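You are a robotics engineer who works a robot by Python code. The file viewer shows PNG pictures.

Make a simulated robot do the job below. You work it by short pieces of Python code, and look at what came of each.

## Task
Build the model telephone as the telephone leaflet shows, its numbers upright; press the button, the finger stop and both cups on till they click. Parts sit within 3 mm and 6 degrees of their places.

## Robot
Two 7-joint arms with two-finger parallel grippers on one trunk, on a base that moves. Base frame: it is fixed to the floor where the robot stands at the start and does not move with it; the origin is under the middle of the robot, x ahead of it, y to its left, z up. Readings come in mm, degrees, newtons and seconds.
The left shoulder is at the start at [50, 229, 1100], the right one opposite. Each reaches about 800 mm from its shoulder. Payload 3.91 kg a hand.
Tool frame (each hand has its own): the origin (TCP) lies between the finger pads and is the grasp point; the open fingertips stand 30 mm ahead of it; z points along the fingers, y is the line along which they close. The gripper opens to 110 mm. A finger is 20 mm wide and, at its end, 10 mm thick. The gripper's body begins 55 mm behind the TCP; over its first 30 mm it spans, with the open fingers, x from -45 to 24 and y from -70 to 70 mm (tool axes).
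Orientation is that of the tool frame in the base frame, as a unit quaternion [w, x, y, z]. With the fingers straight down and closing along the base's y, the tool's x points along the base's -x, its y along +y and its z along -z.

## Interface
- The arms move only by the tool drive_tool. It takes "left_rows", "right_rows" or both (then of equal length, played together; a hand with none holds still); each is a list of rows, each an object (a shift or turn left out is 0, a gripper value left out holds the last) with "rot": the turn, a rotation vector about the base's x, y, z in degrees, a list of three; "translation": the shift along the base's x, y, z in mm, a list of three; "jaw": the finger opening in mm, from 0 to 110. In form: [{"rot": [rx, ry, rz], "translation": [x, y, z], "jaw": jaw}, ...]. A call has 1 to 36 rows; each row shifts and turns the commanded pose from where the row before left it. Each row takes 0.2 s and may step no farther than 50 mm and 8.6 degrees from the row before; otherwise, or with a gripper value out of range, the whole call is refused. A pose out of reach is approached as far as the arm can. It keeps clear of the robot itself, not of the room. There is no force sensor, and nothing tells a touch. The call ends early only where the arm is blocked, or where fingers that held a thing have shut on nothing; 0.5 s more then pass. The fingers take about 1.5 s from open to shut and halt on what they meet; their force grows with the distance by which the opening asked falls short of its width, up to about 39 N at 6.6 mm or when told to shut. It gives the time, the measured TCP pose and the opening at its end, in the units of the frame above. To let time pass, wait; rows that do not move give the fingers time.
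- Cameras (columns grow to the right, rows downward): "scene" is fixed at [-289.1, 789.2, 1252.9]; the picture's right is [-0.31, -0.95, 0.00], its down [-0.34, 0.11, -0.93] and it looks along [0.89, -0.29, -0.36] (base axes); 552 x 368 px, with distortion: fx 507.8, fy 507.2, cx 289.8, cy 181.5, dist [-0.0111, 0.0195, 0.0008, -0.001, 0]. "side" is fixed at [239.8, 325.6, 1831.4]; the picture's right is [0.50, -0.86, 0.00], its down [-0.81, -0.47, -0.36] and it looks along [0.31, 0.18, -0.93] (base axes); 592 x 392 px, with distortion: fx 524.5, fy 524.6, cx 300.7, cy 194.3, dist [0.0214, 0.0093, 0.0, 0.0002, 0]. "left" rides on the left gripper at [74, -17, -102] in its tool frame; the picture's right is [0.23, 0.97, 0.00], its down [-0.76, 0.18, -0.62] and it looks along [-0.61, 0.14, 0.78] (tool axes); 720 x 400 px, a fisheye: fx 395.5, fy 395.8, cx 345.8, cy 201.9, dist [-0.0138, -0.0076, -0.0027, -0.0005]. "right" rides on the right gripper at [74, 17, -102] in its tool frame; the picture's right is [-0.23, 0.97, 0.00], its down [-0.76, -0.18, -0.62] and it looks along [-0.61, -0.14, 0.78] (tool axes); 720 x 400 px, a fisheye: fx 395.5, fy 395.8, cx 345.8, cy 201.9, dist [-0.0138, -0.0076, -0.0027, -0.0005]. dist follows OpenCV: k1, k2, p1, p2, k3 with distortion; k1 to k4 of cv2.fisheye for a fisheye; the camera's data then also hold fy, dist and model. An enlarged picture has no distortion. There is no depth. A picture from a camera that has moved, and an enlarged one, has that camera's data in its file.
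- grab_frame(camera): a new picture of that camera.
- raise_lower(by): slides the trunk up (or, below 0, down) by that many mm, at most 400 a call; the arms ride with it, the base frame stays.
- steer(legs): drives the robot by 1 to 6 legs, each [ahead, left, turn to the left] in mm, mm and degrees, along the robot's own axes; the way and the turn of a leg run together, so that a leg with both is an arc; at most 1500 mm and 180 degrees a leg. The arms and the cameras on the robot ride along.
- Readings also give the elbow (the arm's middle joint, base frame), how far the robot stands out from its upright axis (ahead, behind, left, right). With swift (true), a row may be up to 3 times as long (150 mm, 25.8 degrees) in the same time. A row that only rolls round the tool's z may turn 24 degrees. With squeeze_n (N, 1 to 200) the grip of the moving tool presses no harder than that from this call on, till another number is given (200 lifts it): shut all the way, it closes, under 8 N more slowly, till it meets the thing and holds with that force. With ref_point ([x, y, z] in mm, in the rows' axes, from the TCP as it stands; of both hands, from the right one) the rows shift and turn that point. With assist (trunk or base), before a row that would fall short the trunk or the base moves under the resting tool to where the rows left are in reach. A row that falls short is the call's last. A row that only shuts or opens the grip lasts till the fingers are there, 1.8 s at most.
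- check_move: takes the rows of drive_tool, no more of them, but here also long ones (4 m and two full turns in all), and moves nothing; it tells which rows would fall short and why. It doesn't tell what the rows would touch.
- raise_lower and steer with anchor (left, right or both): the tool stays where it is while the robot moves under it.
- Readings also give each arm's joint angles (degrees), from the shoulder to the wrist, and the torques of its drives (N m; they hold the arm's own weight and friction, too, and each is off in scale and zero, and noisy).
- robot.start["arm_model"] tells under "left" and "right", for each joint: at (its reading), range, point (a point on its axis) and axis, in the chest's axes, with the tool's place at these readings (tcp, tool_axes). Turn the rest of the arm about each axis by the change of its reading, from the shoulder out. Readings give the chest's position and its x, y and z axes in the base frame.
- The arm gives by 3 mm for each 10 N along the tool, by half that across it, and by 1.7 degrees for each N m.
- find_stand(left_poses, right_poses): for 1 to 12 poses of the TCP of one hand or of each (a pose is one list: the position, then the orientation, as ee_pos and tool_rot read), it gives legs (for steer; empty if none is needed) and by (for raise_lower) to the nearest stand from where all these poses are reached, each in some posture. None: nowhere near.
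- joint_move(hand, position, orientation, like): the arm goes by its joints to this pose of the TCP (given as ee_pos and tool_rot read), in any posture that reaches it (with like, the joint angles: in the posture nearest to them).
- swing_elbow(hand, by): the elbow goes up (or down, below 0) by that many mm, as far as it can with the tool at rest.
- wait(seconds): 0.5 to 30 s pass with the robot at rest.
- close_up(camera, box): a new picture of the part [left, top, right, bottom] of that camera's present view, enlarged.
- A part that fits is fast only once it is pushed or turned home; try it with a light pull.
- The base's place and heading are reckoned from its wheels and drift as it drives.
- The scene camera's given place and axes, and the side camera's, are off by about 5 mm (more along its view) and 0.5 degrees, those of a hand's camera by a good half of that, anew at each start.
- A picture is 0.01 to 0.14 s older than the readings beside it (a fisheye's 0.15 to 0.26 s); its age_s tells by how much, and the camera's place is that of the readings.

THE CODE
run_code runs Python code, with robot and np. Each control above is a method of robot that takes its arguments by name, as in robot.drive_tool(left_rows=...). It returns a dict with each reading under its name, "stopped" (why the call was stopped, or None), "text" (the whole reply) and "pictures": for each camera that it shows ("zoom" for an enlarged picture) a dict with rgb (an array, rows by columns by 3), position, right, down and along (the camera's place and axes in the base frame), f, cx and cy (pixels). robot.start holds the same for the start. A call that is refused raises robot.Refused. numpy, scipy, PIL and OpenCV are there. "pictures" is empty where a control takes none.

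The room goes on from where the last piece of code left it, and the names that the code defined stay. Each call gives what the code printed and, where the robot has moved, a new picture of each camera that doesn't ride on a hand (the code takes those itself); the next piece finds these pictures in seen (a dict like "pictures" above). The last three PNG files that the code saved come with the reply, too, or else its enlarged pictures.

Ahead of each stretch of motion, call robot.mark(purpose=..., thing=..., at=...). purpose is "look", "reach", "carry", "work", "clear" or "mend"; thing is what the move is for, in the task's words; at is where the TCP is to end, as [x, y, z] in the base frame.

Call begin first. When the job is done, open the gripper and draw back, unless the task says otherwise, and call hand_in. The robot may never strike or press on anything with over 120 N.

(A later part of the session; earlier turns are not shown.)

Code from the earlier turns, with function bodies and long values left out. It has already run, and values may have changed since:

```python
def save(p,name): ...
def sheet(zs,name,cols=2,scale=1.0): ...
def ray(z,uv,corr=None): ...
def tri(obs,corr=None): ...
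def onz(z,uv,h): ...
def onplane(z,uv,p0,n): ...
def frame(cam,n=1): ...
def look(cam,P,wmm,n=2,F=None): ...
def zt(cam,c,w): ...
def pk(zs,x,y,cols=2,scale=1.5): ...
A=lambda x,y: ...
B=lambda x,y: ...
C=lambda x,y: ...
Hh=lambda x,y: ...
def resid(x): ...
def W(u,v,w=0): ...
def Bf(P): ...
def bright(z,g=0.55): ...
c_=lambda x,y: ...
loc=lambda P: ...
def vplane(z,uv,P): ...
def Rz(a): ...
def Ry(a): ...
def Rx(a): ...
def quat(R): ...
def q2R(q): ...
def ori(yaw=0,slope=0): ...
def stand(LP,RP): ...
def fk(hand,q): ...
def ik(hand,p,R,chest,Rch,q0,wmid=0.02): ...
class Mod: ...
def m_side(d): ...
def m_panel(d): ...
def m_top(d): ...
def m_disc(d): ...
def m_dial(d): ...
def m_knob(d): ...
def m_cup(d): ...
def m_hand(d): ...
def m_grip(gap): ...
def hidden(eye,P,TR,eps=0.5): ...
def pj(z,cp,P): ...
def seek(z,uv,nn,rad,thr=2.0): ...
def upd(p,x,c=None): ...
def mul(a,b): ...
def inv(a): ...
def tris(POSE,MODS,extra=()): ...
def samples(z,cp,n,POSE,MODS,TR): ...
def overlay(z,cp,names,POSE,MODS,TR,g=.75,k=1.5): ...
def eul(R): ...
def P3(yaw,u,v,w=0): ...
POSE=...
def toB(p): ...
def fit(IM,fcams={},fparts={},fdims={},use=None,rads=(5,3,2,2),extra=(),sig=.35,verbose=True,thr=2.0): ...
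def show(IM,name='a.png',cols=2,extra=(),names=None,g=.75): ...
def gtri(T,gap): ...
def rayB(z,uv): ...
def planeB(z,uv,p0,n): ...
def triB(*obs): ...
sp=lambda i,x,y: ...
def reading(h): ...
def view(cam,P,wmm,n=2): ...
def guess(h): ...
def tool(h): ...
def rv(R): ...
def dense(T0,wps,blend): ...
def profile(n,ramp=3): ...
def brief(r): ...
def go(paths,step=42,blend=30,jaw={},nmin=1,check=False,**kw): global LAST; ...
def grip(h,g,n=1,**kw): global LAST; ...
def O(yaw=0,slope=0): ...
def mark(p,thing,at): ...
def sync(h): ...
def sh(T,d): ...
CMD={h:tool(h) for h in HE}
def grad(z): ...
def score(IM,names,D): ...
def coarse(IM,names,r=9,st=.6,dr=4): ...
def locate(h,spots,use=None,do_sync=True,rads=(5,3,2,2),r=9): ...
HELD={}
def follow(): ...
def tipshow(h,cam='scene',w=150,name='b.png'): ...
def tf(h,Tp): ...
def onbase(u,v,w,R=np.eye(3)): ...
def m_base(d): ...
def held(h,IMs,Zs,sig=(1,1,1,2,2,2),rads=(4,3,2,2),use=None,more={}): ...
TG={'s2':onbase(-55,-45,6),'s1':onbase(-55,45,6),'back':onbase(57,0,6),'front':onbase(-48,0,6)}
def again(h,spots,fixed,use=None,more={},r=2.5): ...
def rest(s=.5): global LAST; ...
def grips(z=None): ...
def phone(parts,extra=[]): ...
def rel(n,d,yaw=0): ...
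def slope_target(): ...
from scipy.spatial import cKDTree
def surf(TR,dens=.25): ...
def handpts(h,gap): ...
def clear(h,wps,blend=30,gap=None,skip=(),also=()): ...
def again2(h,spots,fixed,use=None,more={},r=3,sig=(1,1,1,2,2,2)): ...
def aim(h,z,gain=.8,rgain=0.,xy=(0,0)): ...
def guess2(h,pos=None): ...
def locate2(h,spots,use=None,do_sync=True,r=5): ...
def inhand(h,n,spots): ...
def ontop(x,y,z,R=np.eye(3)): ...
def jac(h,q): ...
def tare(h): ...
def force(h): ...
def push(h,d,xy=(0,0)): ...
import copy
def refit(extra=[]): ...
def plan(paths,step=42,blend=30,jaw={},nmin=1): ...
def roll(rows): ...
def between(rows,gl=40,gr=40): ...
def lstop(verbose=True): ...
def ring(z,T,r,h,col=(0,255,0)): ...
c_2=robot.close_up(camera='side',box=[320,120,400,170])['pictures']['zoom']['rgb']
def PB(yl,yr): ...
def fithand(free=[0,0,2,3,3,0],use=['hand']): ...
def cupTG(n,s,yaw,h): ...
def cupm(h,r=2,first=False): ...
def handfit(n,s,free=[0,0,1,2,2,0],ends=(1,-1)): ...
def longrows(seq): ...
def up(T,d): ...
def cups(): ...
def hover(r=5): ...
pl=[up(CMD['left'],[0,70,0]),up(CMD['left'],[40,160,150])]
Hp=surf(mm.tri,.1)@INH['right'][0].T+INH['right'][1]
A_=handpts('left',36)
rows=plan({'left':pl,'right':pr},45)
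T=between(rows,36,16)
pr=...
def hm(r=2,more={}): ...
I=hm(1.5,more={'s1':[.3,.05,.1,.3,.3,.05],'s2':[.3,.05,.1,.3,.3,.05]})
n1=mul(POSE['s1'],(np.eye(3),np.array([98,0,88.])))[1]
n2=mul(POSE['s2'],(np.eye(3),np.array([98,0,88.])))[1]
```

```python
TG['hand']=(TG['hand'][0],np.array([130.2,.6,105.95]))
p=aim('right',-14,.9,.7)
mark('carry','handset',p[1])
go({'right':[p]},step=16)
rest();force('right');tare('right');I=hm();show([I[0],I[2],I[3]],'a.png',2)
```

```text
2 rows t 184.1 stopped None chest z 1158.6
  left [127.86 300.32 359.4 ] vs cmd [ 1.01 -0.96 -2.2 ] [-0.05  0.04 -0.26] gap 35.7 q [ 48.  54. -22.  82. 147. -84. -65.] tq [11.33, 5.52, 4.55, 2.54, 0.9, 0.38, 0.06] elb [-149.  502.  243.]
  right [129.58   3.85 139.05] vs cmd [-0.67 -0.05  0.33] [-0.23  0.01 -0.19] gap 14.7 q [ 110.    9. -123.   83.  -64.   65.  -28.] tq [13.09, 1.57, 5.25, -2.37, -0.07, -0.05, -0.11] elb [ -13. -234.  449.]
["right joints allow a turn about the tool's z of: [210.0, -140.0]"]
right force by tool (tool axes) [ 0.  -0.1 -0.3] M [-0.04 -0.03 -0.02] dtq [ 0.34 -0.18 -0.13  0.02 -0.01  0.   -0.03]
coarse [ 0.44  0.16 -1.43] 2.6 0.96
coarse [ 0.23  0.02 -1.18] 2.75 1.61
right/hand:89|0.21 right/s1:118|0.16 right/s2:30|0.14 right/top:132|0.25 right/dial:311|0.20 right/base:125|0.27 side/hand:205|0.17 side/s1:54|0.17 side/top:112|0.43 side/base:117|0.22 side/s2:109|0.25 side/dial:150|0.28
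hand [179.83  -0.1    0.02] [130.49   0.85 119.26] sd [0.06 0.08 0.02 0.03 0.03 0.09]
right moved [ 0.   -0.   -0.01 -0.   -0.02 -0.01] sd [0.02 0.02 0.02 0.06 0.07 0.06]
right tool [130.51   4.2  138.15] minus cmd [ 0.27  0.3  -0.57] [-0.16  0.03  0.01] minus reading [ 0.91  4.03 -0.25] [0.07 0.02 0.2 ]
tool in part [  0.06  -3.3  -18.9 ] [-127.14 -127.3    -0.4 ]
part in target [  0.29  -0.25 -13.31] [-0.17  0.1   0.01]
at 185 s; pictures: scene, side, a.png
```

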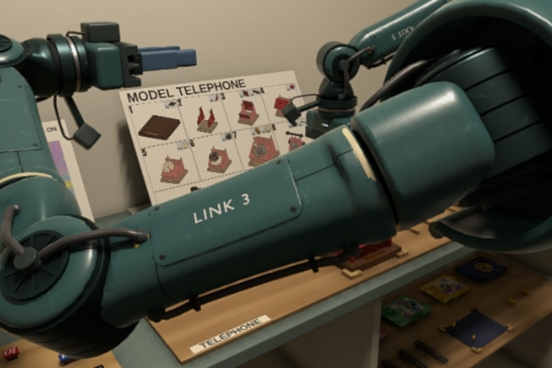

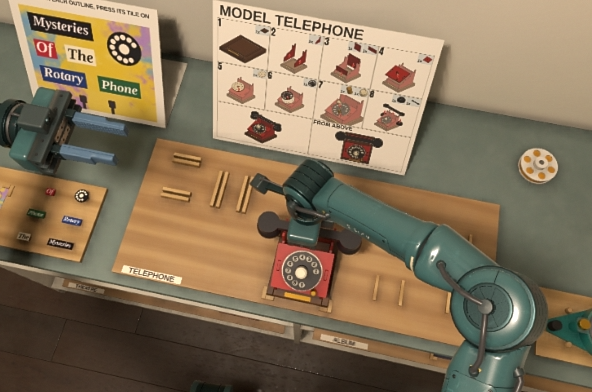

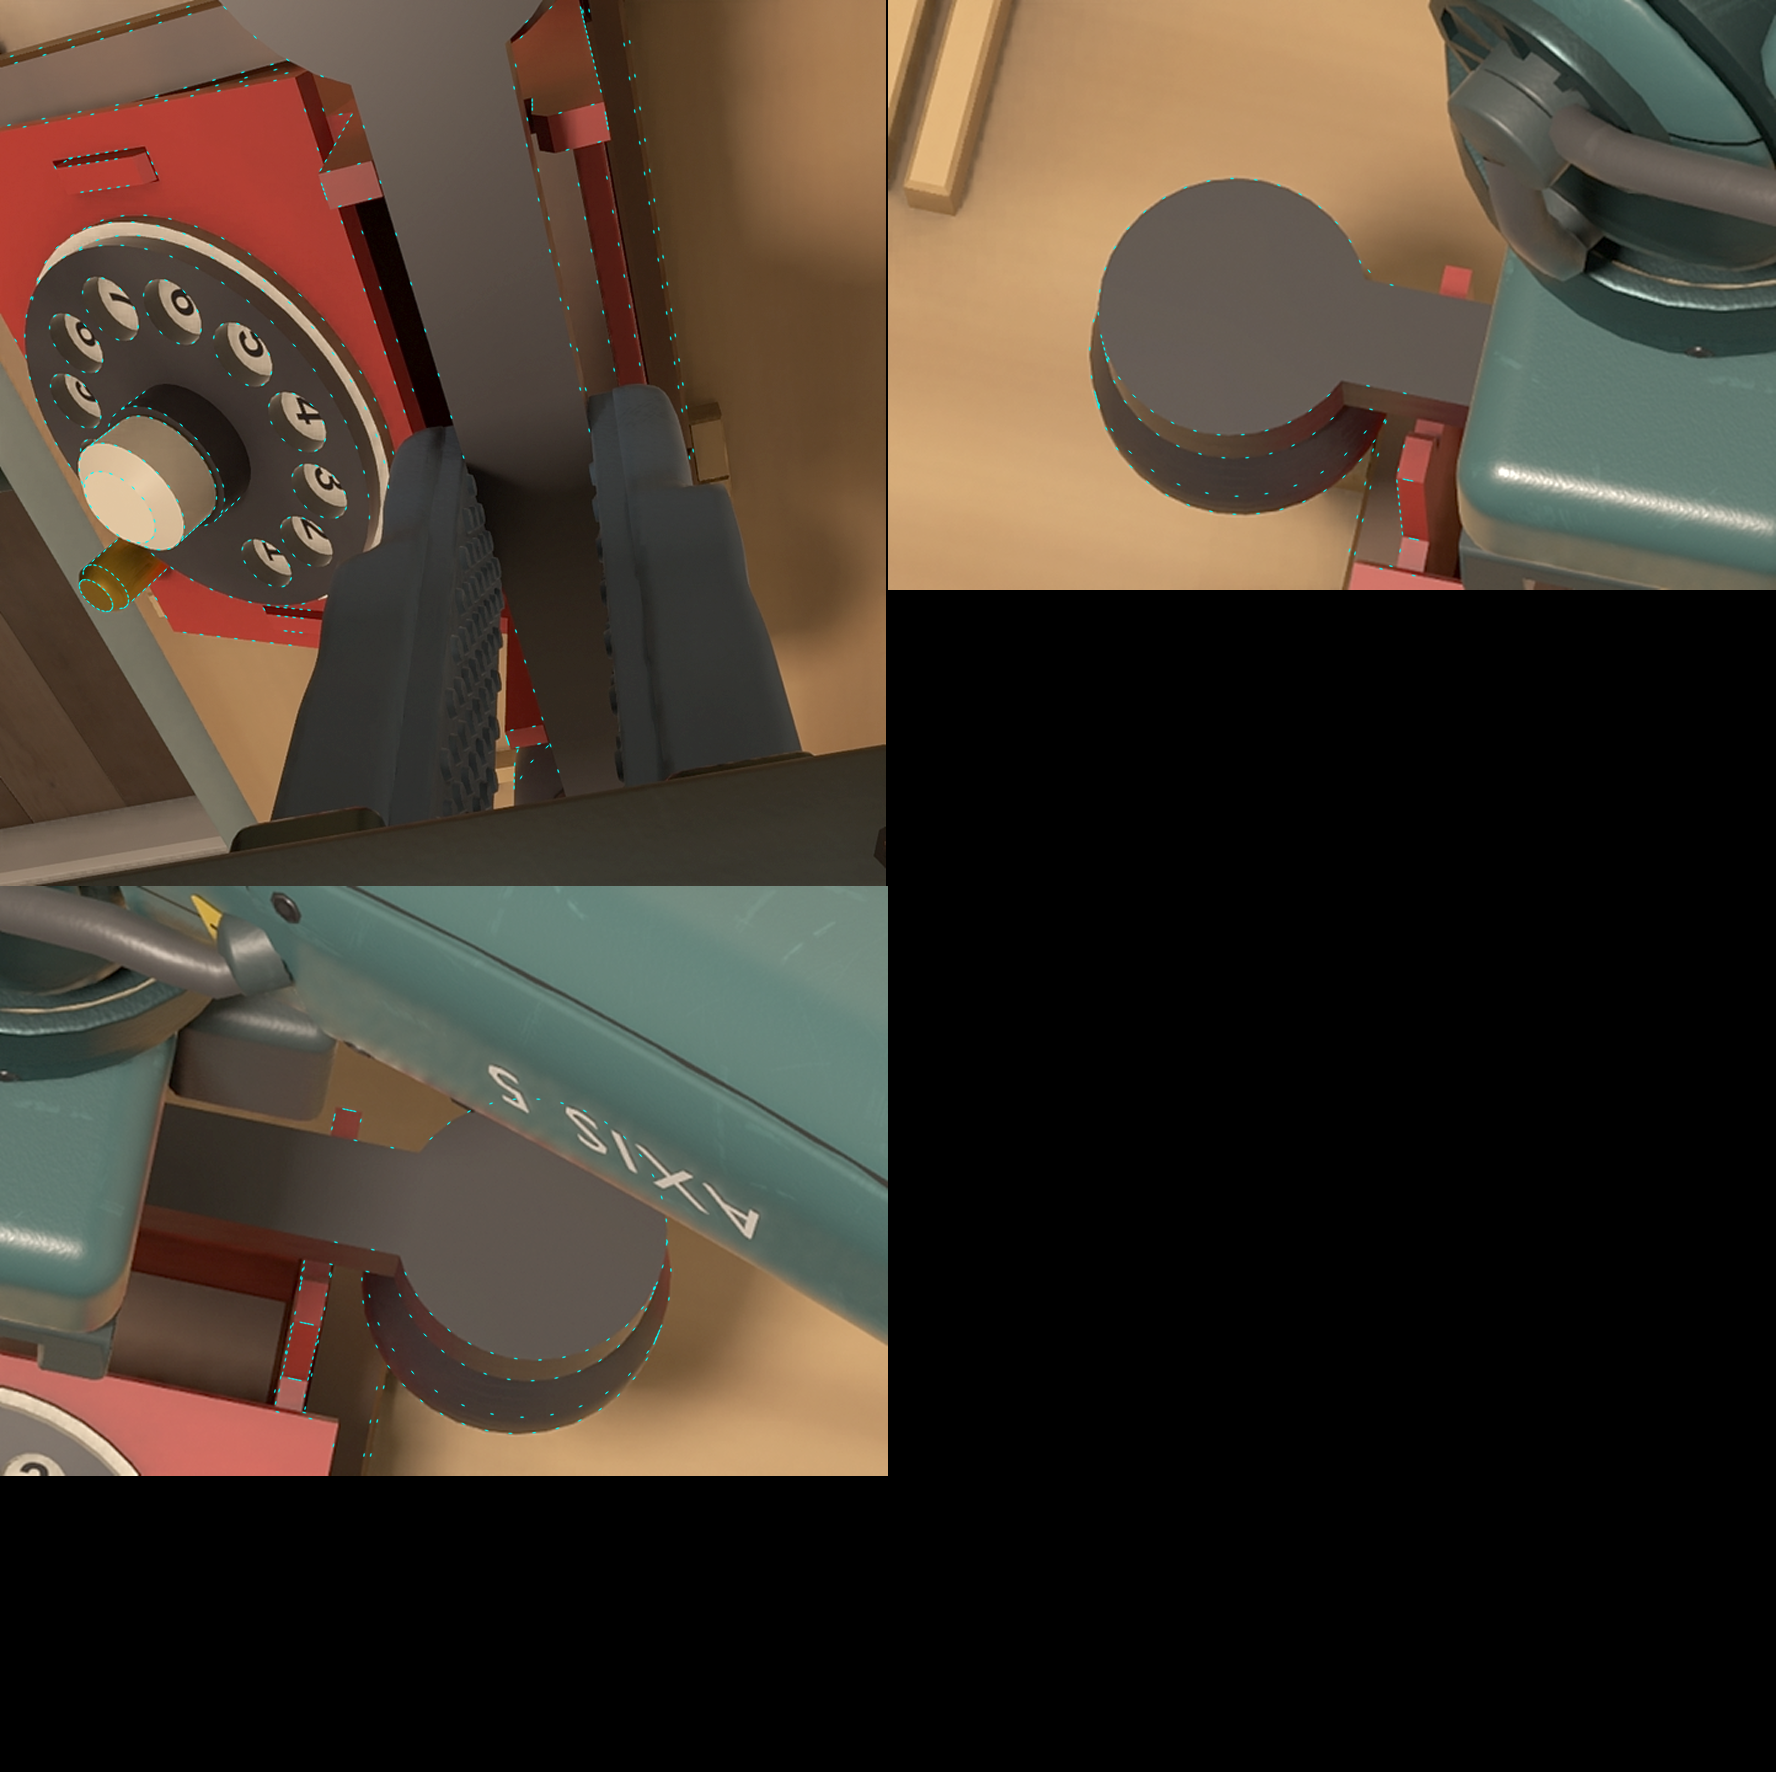

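```python
p=aim('right',.3,.7,.3)
mark('carry','handset',p[1])
go({'right':[p]},step=7)
rest();force('right');I=hm(2,more={'s1':[.5,.05,.1,.5,.3,.05],'s2':[.5,.05,.1,.5,.3,.05]});show([I[0],I[1],I[2],I[3]],'a.png',2)
```

```text
2 rows t 185.4 stopped None chest z 1158.6
  left [127.76 300.35 359.5 ] vs cmd [ 0.92 -0.93 -2.1 ] [-0.17  0.06 -0.02] gap 35.7 q [ 48.  54. -22.  82. 147. -84. -65.] tq [11.2, 5.53, 4.55, 2.54, 0.89, 0.42, 0.07] elb [-149.  502.  243.]
  right [130.04   3.73 124.45] vs cmd [-0.28 -0.28 -0.09] [-0.03  0.02 -0.2 ] gap 14.7 q [ 109.    8. -124.   83.  -65.   64.  -27.] tq [12.7, 1.42, 5.13, -2.16, -0.09, -0.01, -0.02] elb [ -12. -233.  441.]
["right joints allow a turn about the tool's z of: [210.0, -140.0]"]
right force by tool (tool axes) [0.8 0.2 0.9] M [ 0.03 -0.17  0.03] dtq [-0.5  -0.28 -0.02  0.1  -0.01  0.03  0.03]
coarse [ 0.09 -0.02  1.07] 2.58 0.99
coarse [-0. -0.  0.] 2.66 1.64
right/hand:79|0.22 right/s1:118|0.15 right/s2:18|0.22 right/top:127|0.22 right/dial:304|0.18 right/base:132|0.27 side/hand:206|0.22 side/s1:57|0.18 side/top:115|0.35 side/base:113|0.23 side/s2:79|0.20 side/dial:138|0.32
hand [179.92  -0.09   0.  ] [130.4    0.65 106.08] sd [0.06 0.08 0.02 0.03 0.03 0.1 ]
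s1 [-0.05  0.08 -0.05] [32.09 45.63  6.15] sd [0.09 0.03 0.07 0.03 0.05 0.05]
s2 [-0.14  0.15 -0.27] [ 31.94 -44.23   6.13] sd [0.07 0.05 0.06 0.06 0.05 0.04]
right moved [-0.05  0.01  0.02  0.02  0.18 -0.05] sd [0.03 0.02 0.02 0.08 0.08 0.06]
right tool [130.44   3.97 124.94] minus cmd [ 0.12 -0.04  0.4 ] [0.   0.01 0.02] minus reading [1.35 4.36 0.35] [ 0.03 -0.01  0.22]
tool in part [  0.07  -3.29 -18.87] [-127.21 -127.3    -0.4 ]
part in target [ 0.2  -0.05 -0.13] [-0.08  0.09  0.02]
at 186 s; pictures: scene, side, a.png
```

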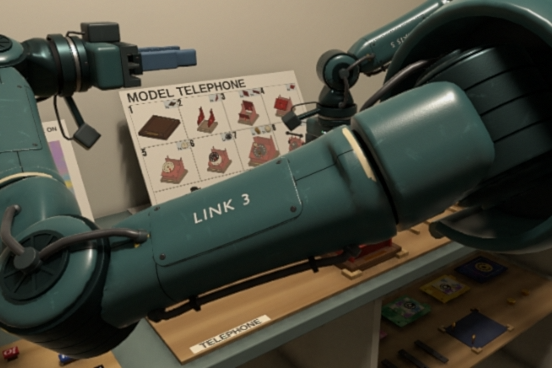

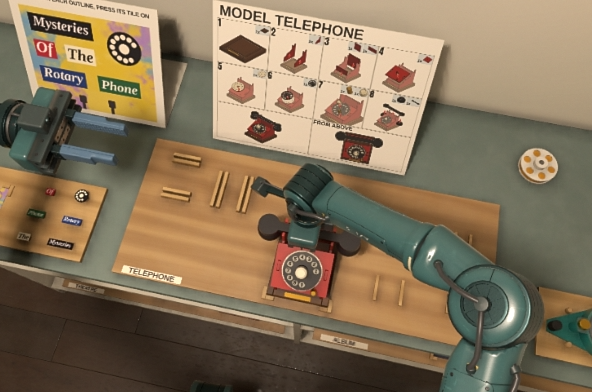

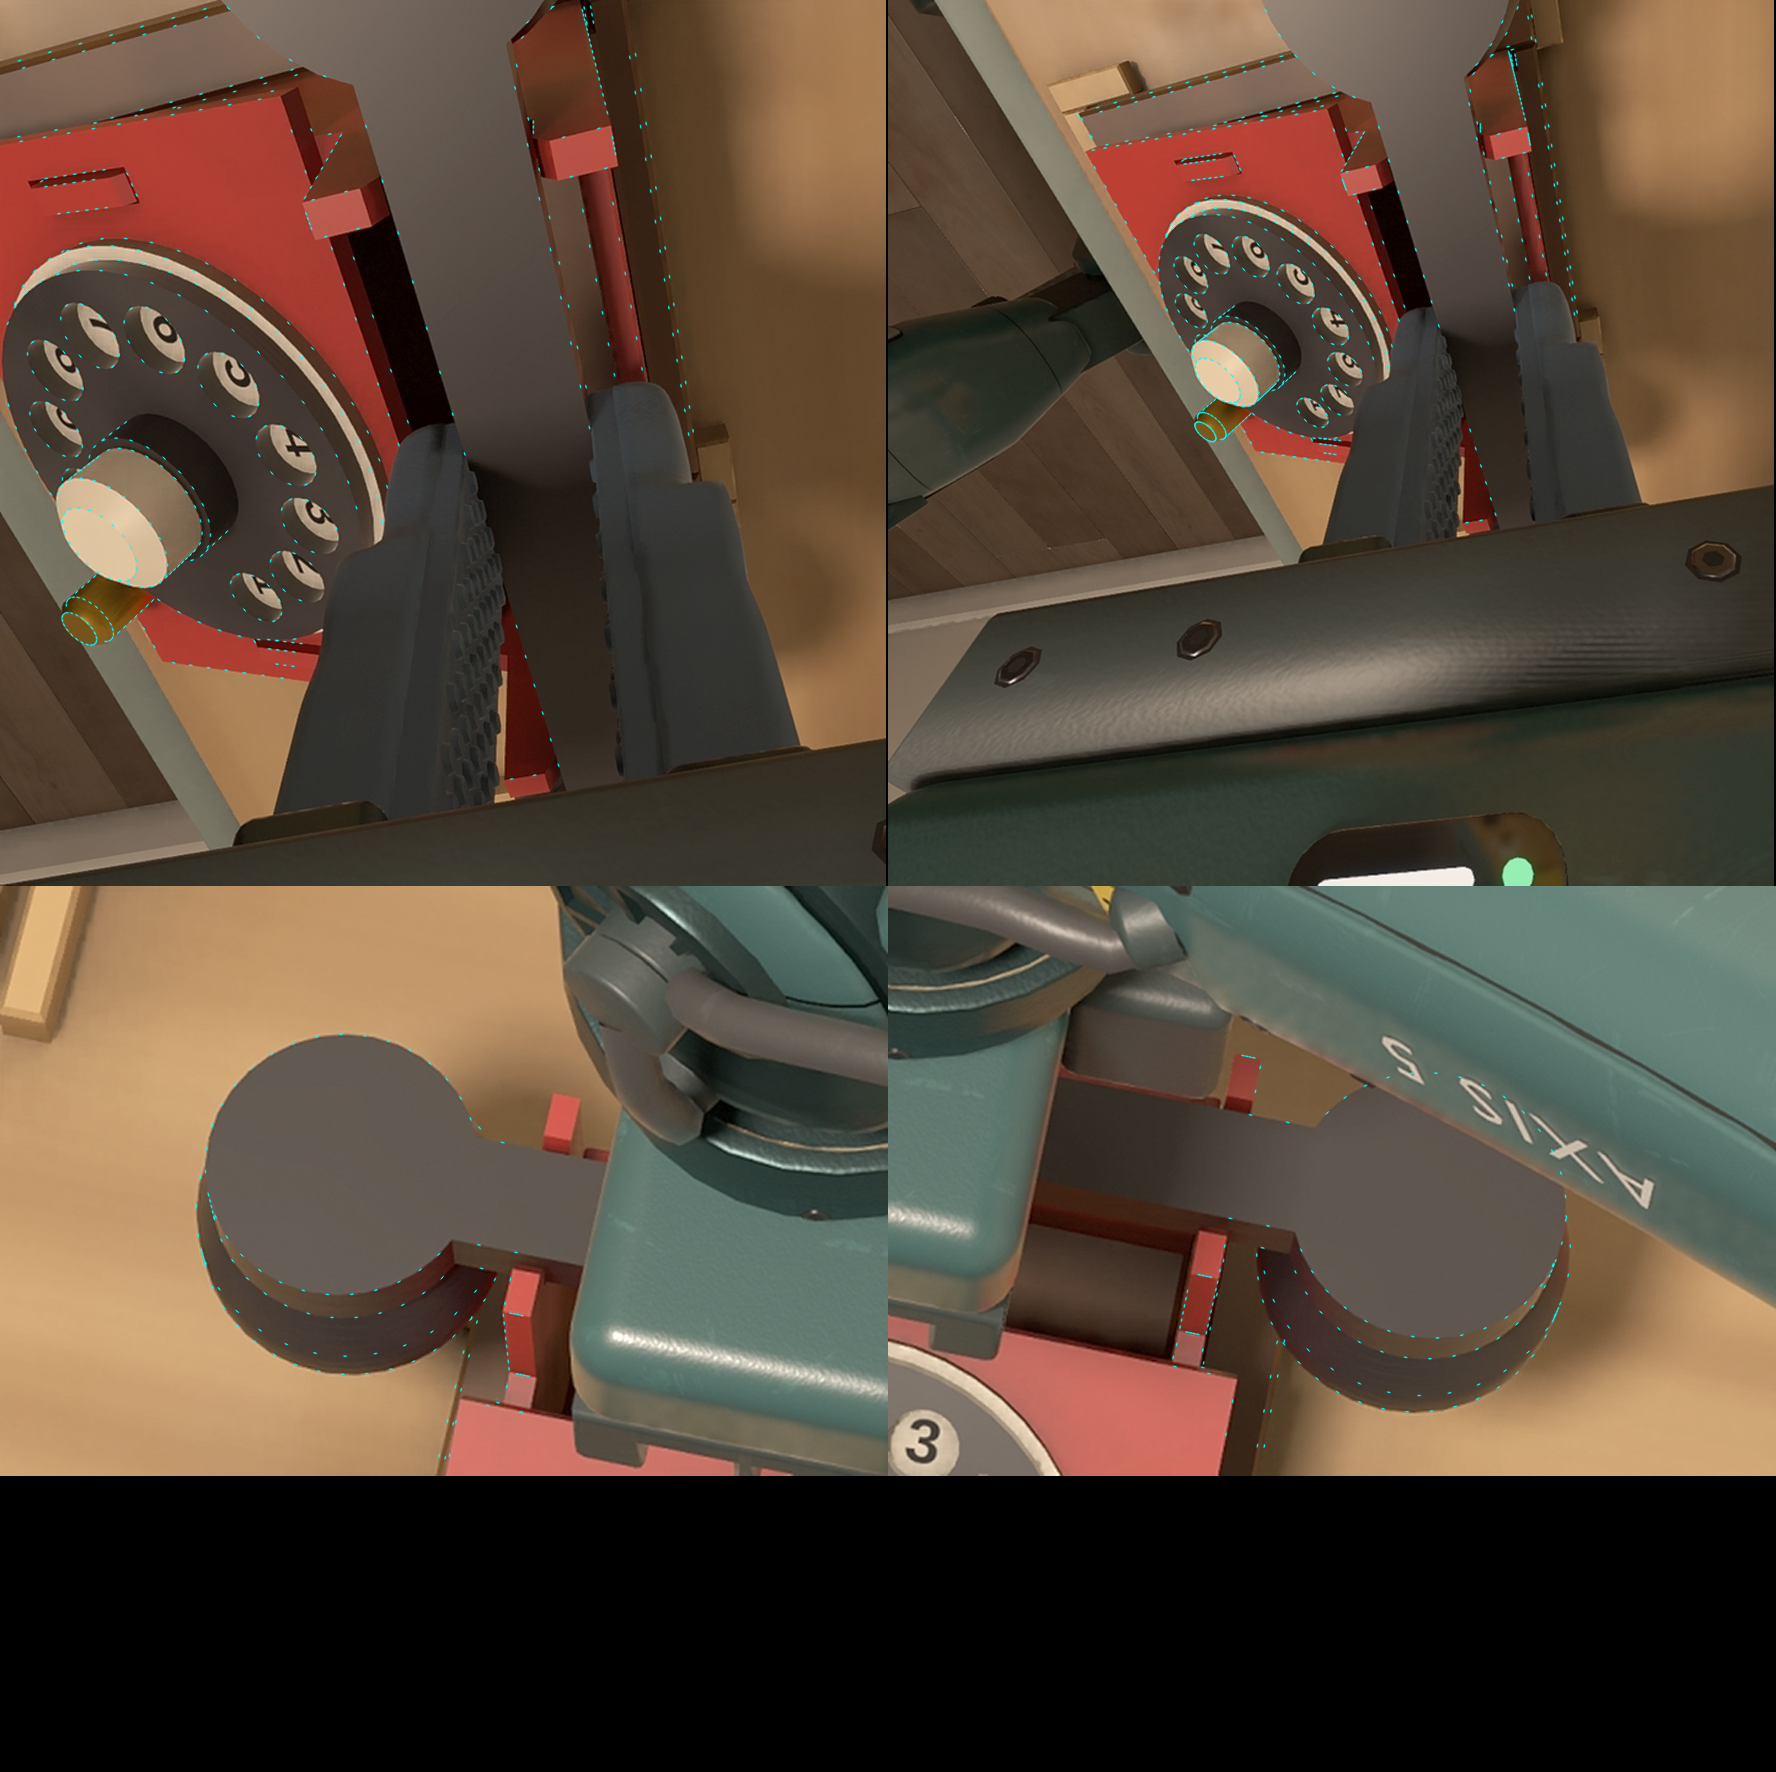

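```python
p=up(CMD['right'],[0,0,125])
mark('clear','handset',p[1])
grip('right',36);HELD.pop('right')
go({'right':[p]},step=42,jaw={'right':[(.5,60)]})
rest();guess2('right')
Zs=[view('side',[130,55,95],130),view('side',[130,-55,95],130),view('side',[65,0,45],150)]
K=locate2('right',[([110,0,80],200),([135,10,90],110),([60,0,60],120)],use=['top','dial','s1','s2','base','hand'],r=3)
show(Zs+K[:1],'a.png',2)
```

```text
t 186.4 right gap 35.8 None pos vs cmd [ 0.06 -0.13  0.  ]
6 rows t 188.1 stopped None chest z 1159.3
  left [127.76 300.35 359.4 ] vs cmd [ 0.92 -0.93 -2.2 ] [-0.12 -0.   -0.08] gap 35.7 q [ 48.  54. -22.  82. 147. -84. -65.] tq [10.87, 5.65, 4.46, 2.55, 0.91, 0.4, 0.08] elb [-151.  502.  243.]
  right [131.32   2.51 249.94] vs cmd [ 0.88 -1.46 -0.  ] [ 0.04 -0.09 -0.22] gap 59.8 q [ 120.   11. -117.   81.  -57.   77.  -31.] tq [12.63, 1.47, 5.06, -3.32, 0.03, 0.05, -0.03] elb [ -39. -245.  500.]
["right joints allow a turn about the tool's z of: [220.0, -140.0]"]
coarse [0.88 0.78 0.57] 2.85 0.95
right/top:252|0.38 right/dial:440|0.24 right/s1:50|0.33 right/s2:144|0.14 right/base:195|0.34 right/hand:247|0.26
right moved [-0.06  0.06 -0.02  0.23  0.34 -0.25] sd [0.03 0.01 0.01 0.07 0.14 0.07]
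right tool [130.04   2.71 249.01] minus cmd [-0.4  -1.26 -0.93] [-0.02 -0.03 -0.07] minus reading [ 0.16  4.52 -0.18] [-0.06  0.06  0.15]
at 189 s; pictures: scene, side, a.png
```

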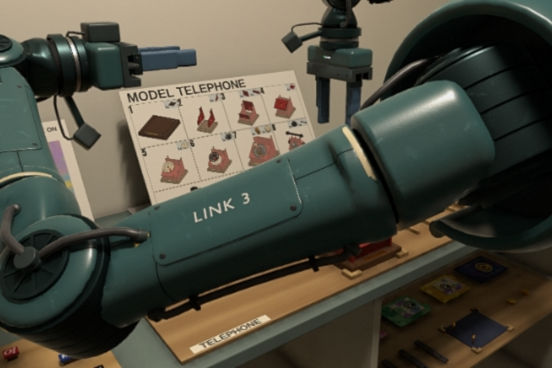

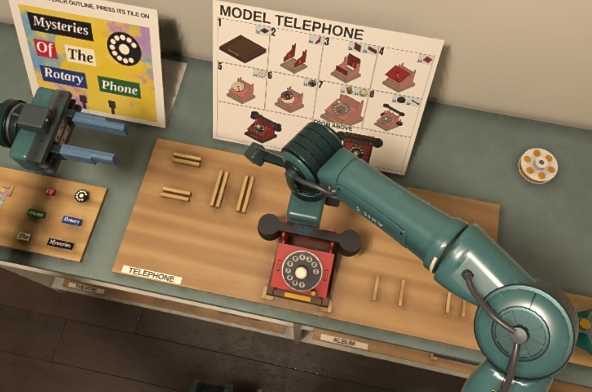

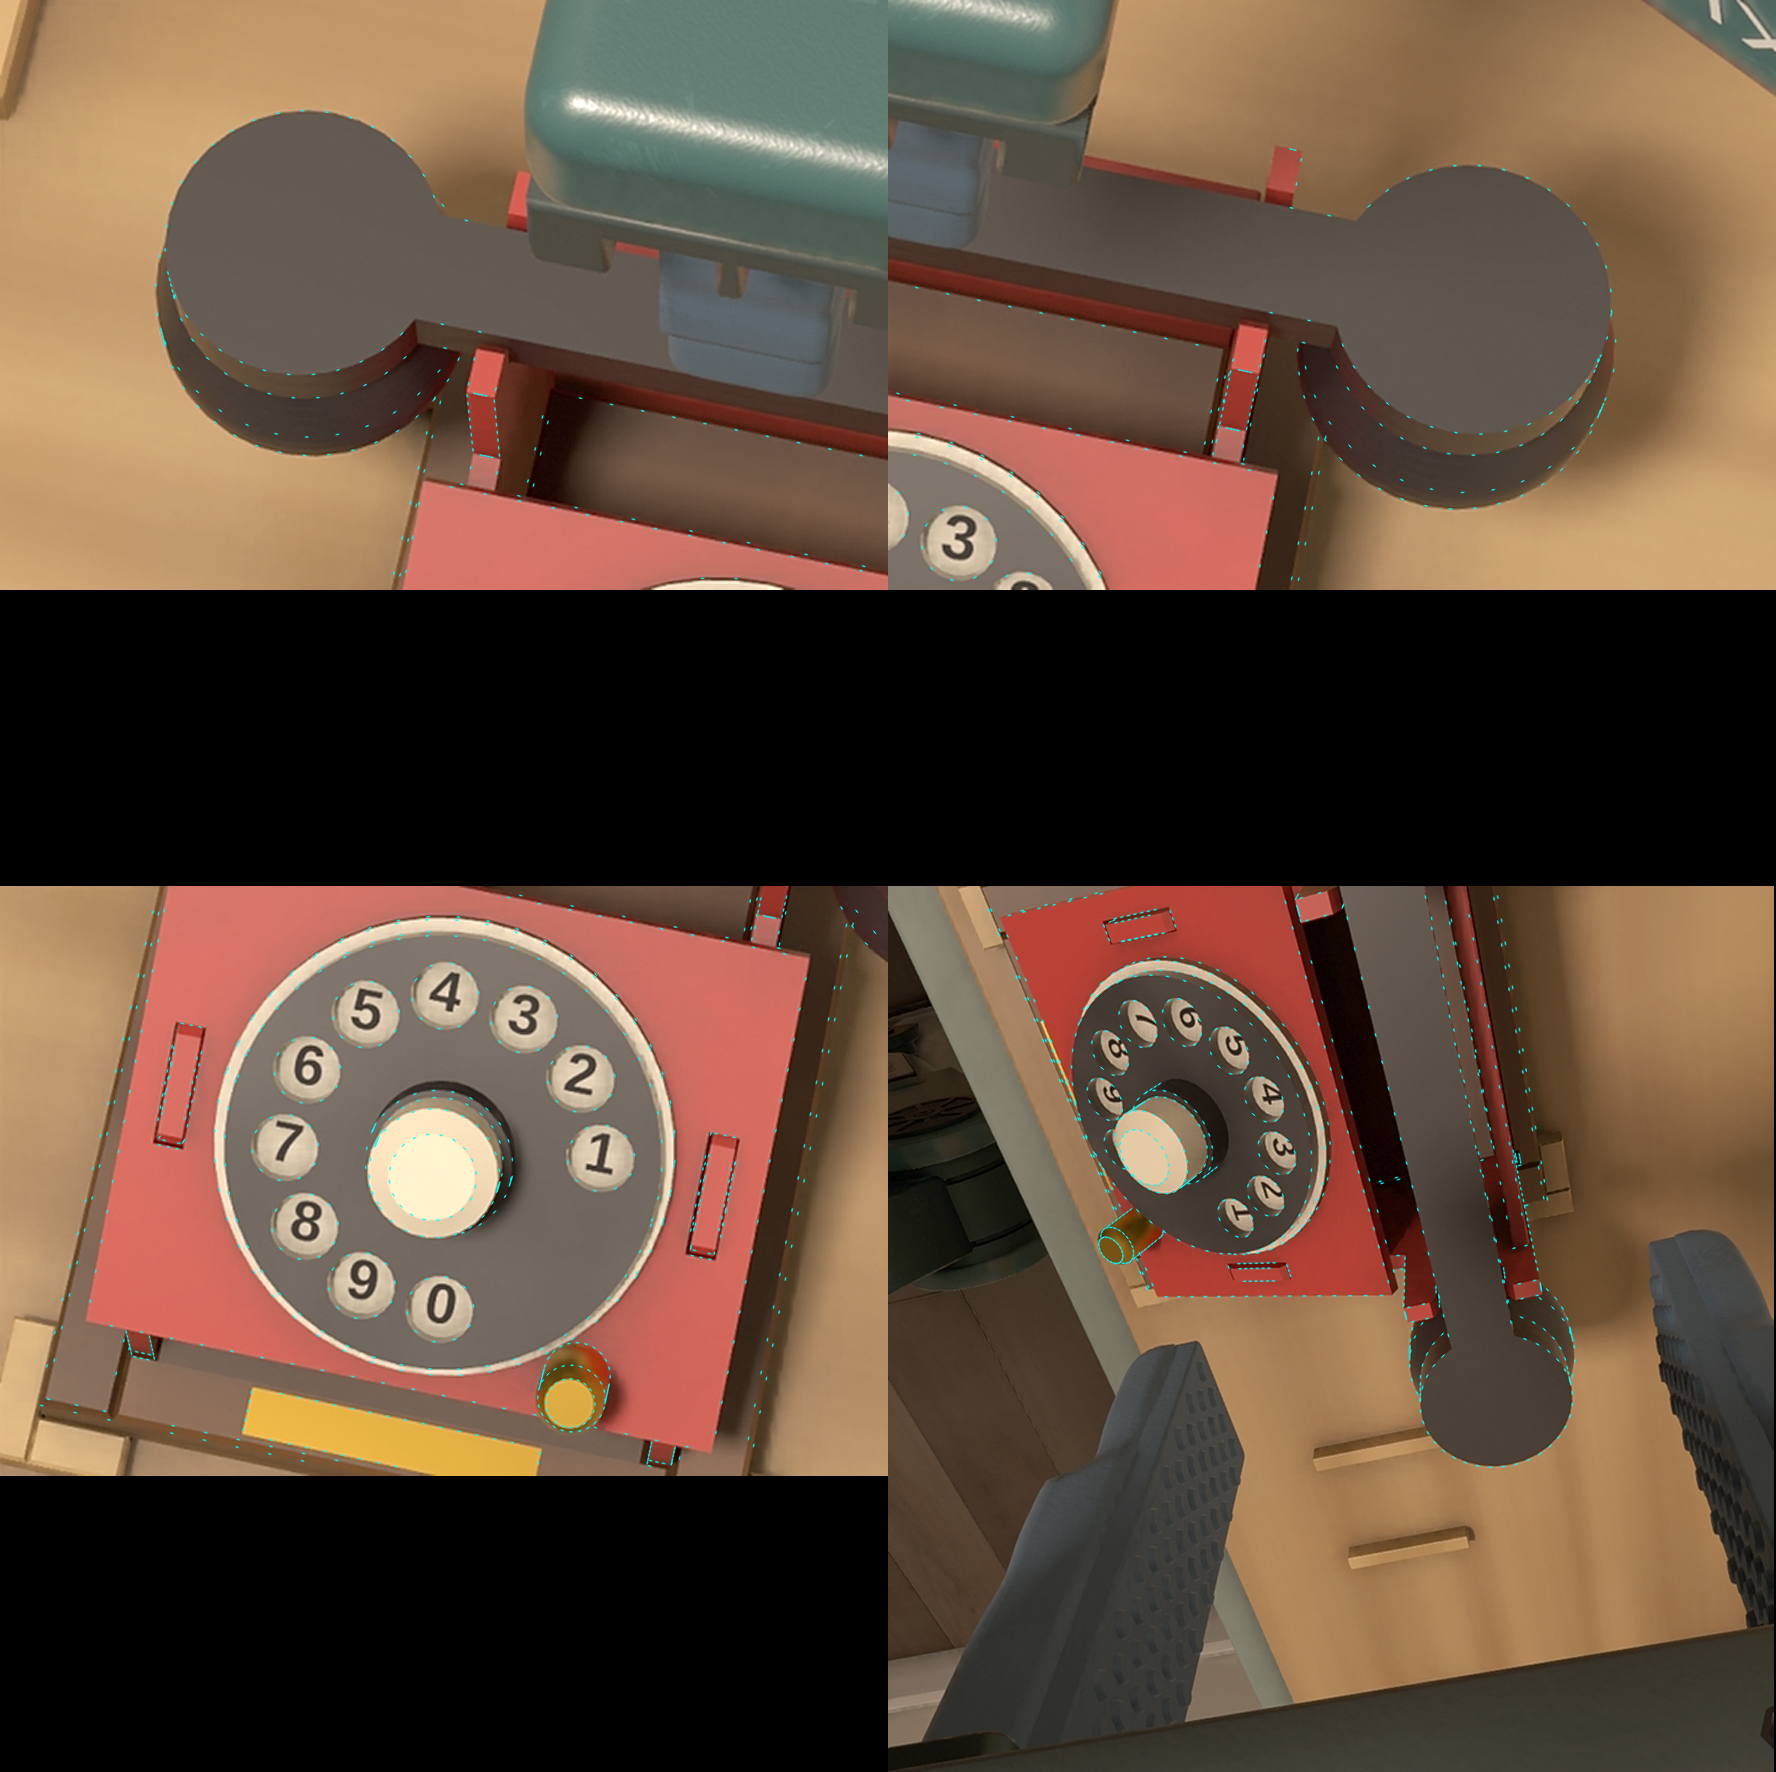

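```python
P0=copy.deepcopy(POSE)
ns=['s1','s2','back','top','disc','dial','button','stop','hand']
fp={n:[1,1,1,1,1,1] for n in ns}
for n in ('button','stop','disc'): fp[n]=[.5,.5,.01,1,1,1]
fit(Zs+K,{'right':(.1,.5)},fp,use=ns+['base'],rads=(5,3,2,2),verbose=False)
for n in ns+['front']:
    e=mul(inv(POSE['base']),POSE[n]);print(n,'in base',e[1].round(1),np.round(eul(e[0]),1),'moved',(POSE[n][1]-P0[n][1]).round(1))
for n in ['disc','dial','button','stop']:
    e=mul(inv(POSE['top']),POSE[n]);print(n,'on top',e[1].round(1),np.round(eul(e[0]),1))
for n in ['back','front']:
    if n in TG: e=mul(inv(TG[n]),POSE[n]);print(n,'vs target',e[1].round(1),rv(e[0]).round(1))
a=view('side',[95,0,60],270)['rgb'];b=view('right',[140,0,80],120)['rgb'];d=robot.grab_frame(camera='right')['pictures']['right']['rgb']
sheet([a,c_2,b,d],'a.png',2)
```

```text
s1 in base [-55.2  44.9   6. ] [-0.1  0.1 -0.1] moved [ 0.   0.  -0.1]
s2 in base [-55.4 -45.    6.5] [-0.1  0.3 -0.1] moved [-0.1  0.1  0.4]
back in base [56.9 -0.3  5.8] [-0.2 -0.   0.9] moved [ 0.1  0.1 -0. ]
top in base [-16.6   0.1  54.2] [ -0.1 -24.7   0.1] moved [-0.   0.1  0.2]
disc in base [-18.7  -0.   57.9] [ -0.2 -24.5   0.1] moved [0.1 0.  0.2]
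dial in base [-20.   -0.1  60.3] [  0.  -24.8  -0.1] moved [-0.1  0.1  0.2]
button in base [-25.    0.   72.1] [  0.1 -25.   -0.2] moved [-0.1  0.2  0.3]
stop in base [-49.2 -28.6  43.6] [-24.8   4.4  99.1] moved [-0.1  0.1  0.5]
hand in base [ 43.2  -0.  106. ] [180.    0.    0.1] moved [ 0.   0.  -0.1]
front in base [-47.9  -0.    6. ] [-0.2 -0.7 -0.1] moved [0. 0. 0.]
disc on top [-0.4 -0.1  4.3] [-0.1  0.2 -0. ]
dial on top [-0.6 -0.2  7. ] [ 0.1 -0.1 -0.2]
button on top [-0.1 -0.1 19.8] [ 0.1 -0.3 -0.2]
stop on top [-34.1 -28.7   4. ] [ -0.4   0.1 100.1]
back vs target [ 0.3 -0.2 -0.2] [-0.2 -0.   0.9]
front vs target [0.5 0.  0. ] [-0.2 -0.7 -0.1]
at 189 s; pictures: a.png
```

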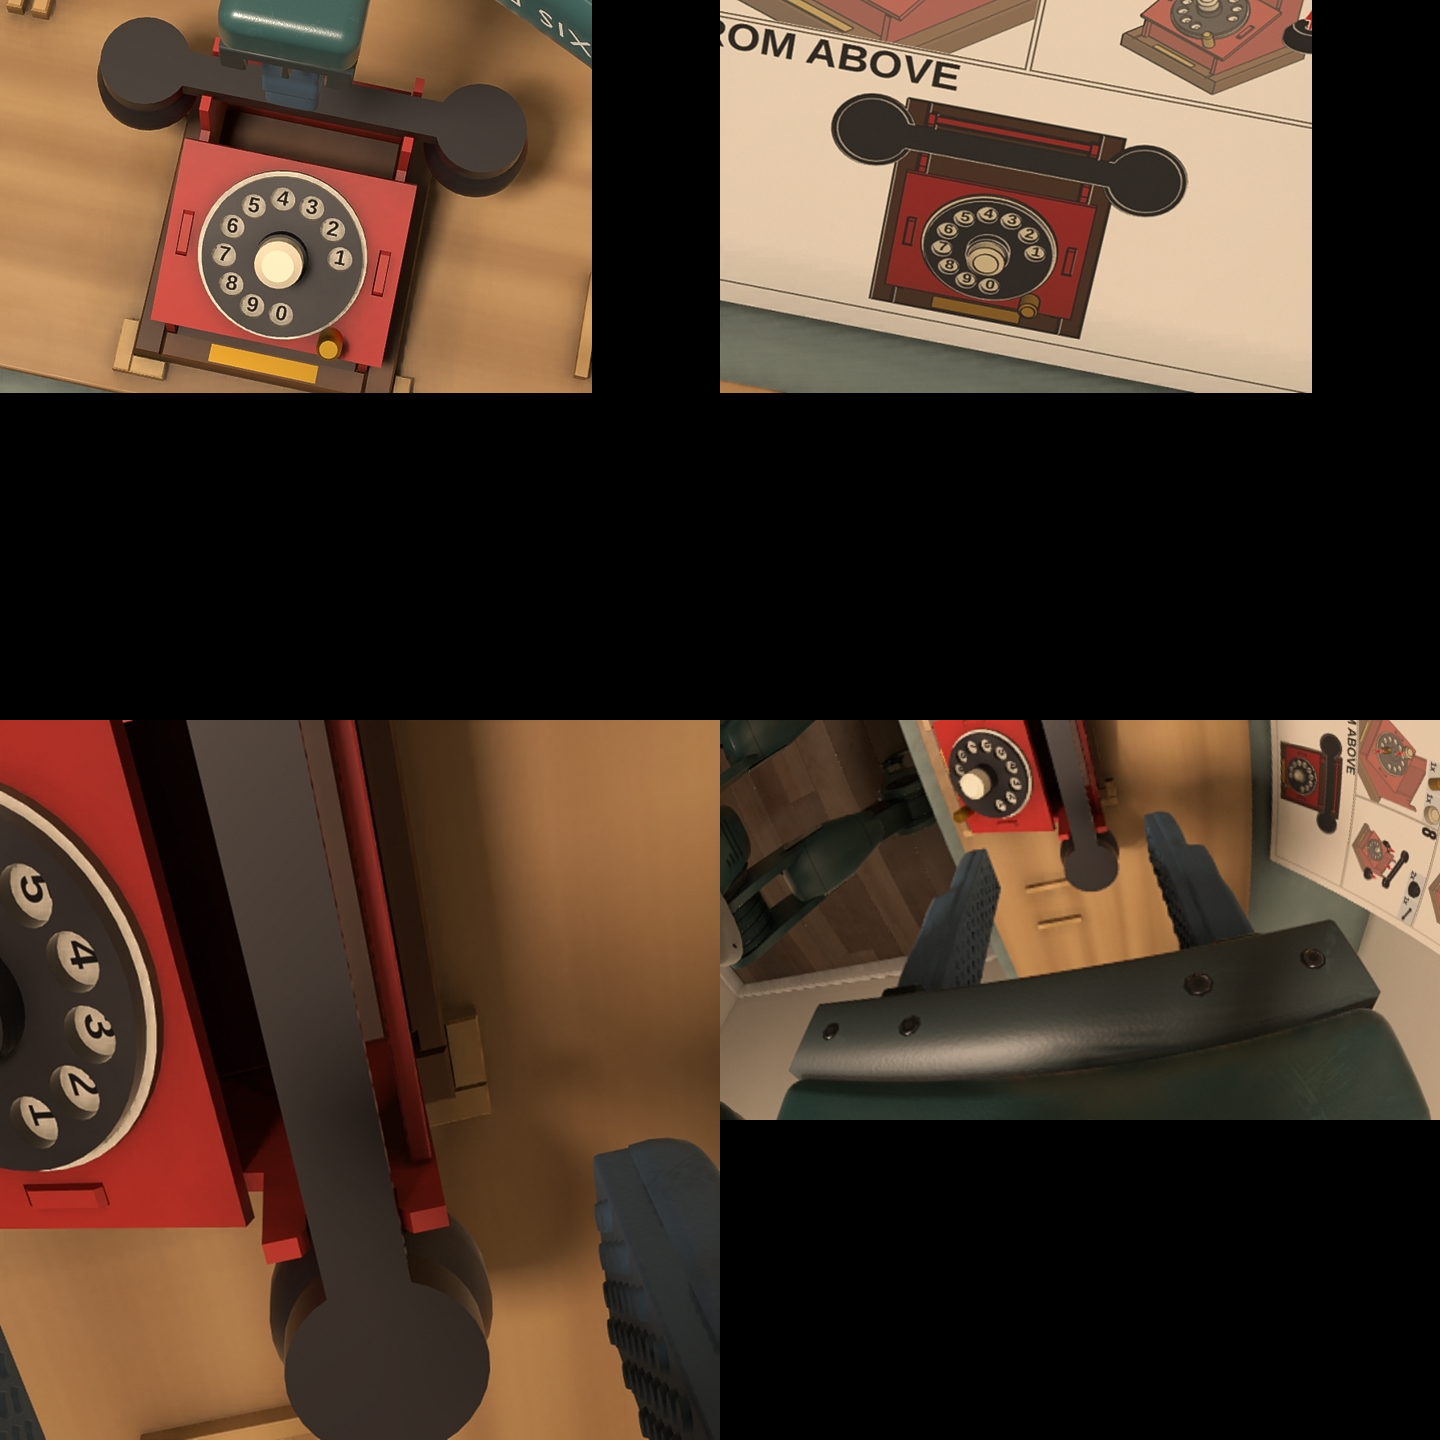

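Request:
hand_in()

```text
Handed in.
```

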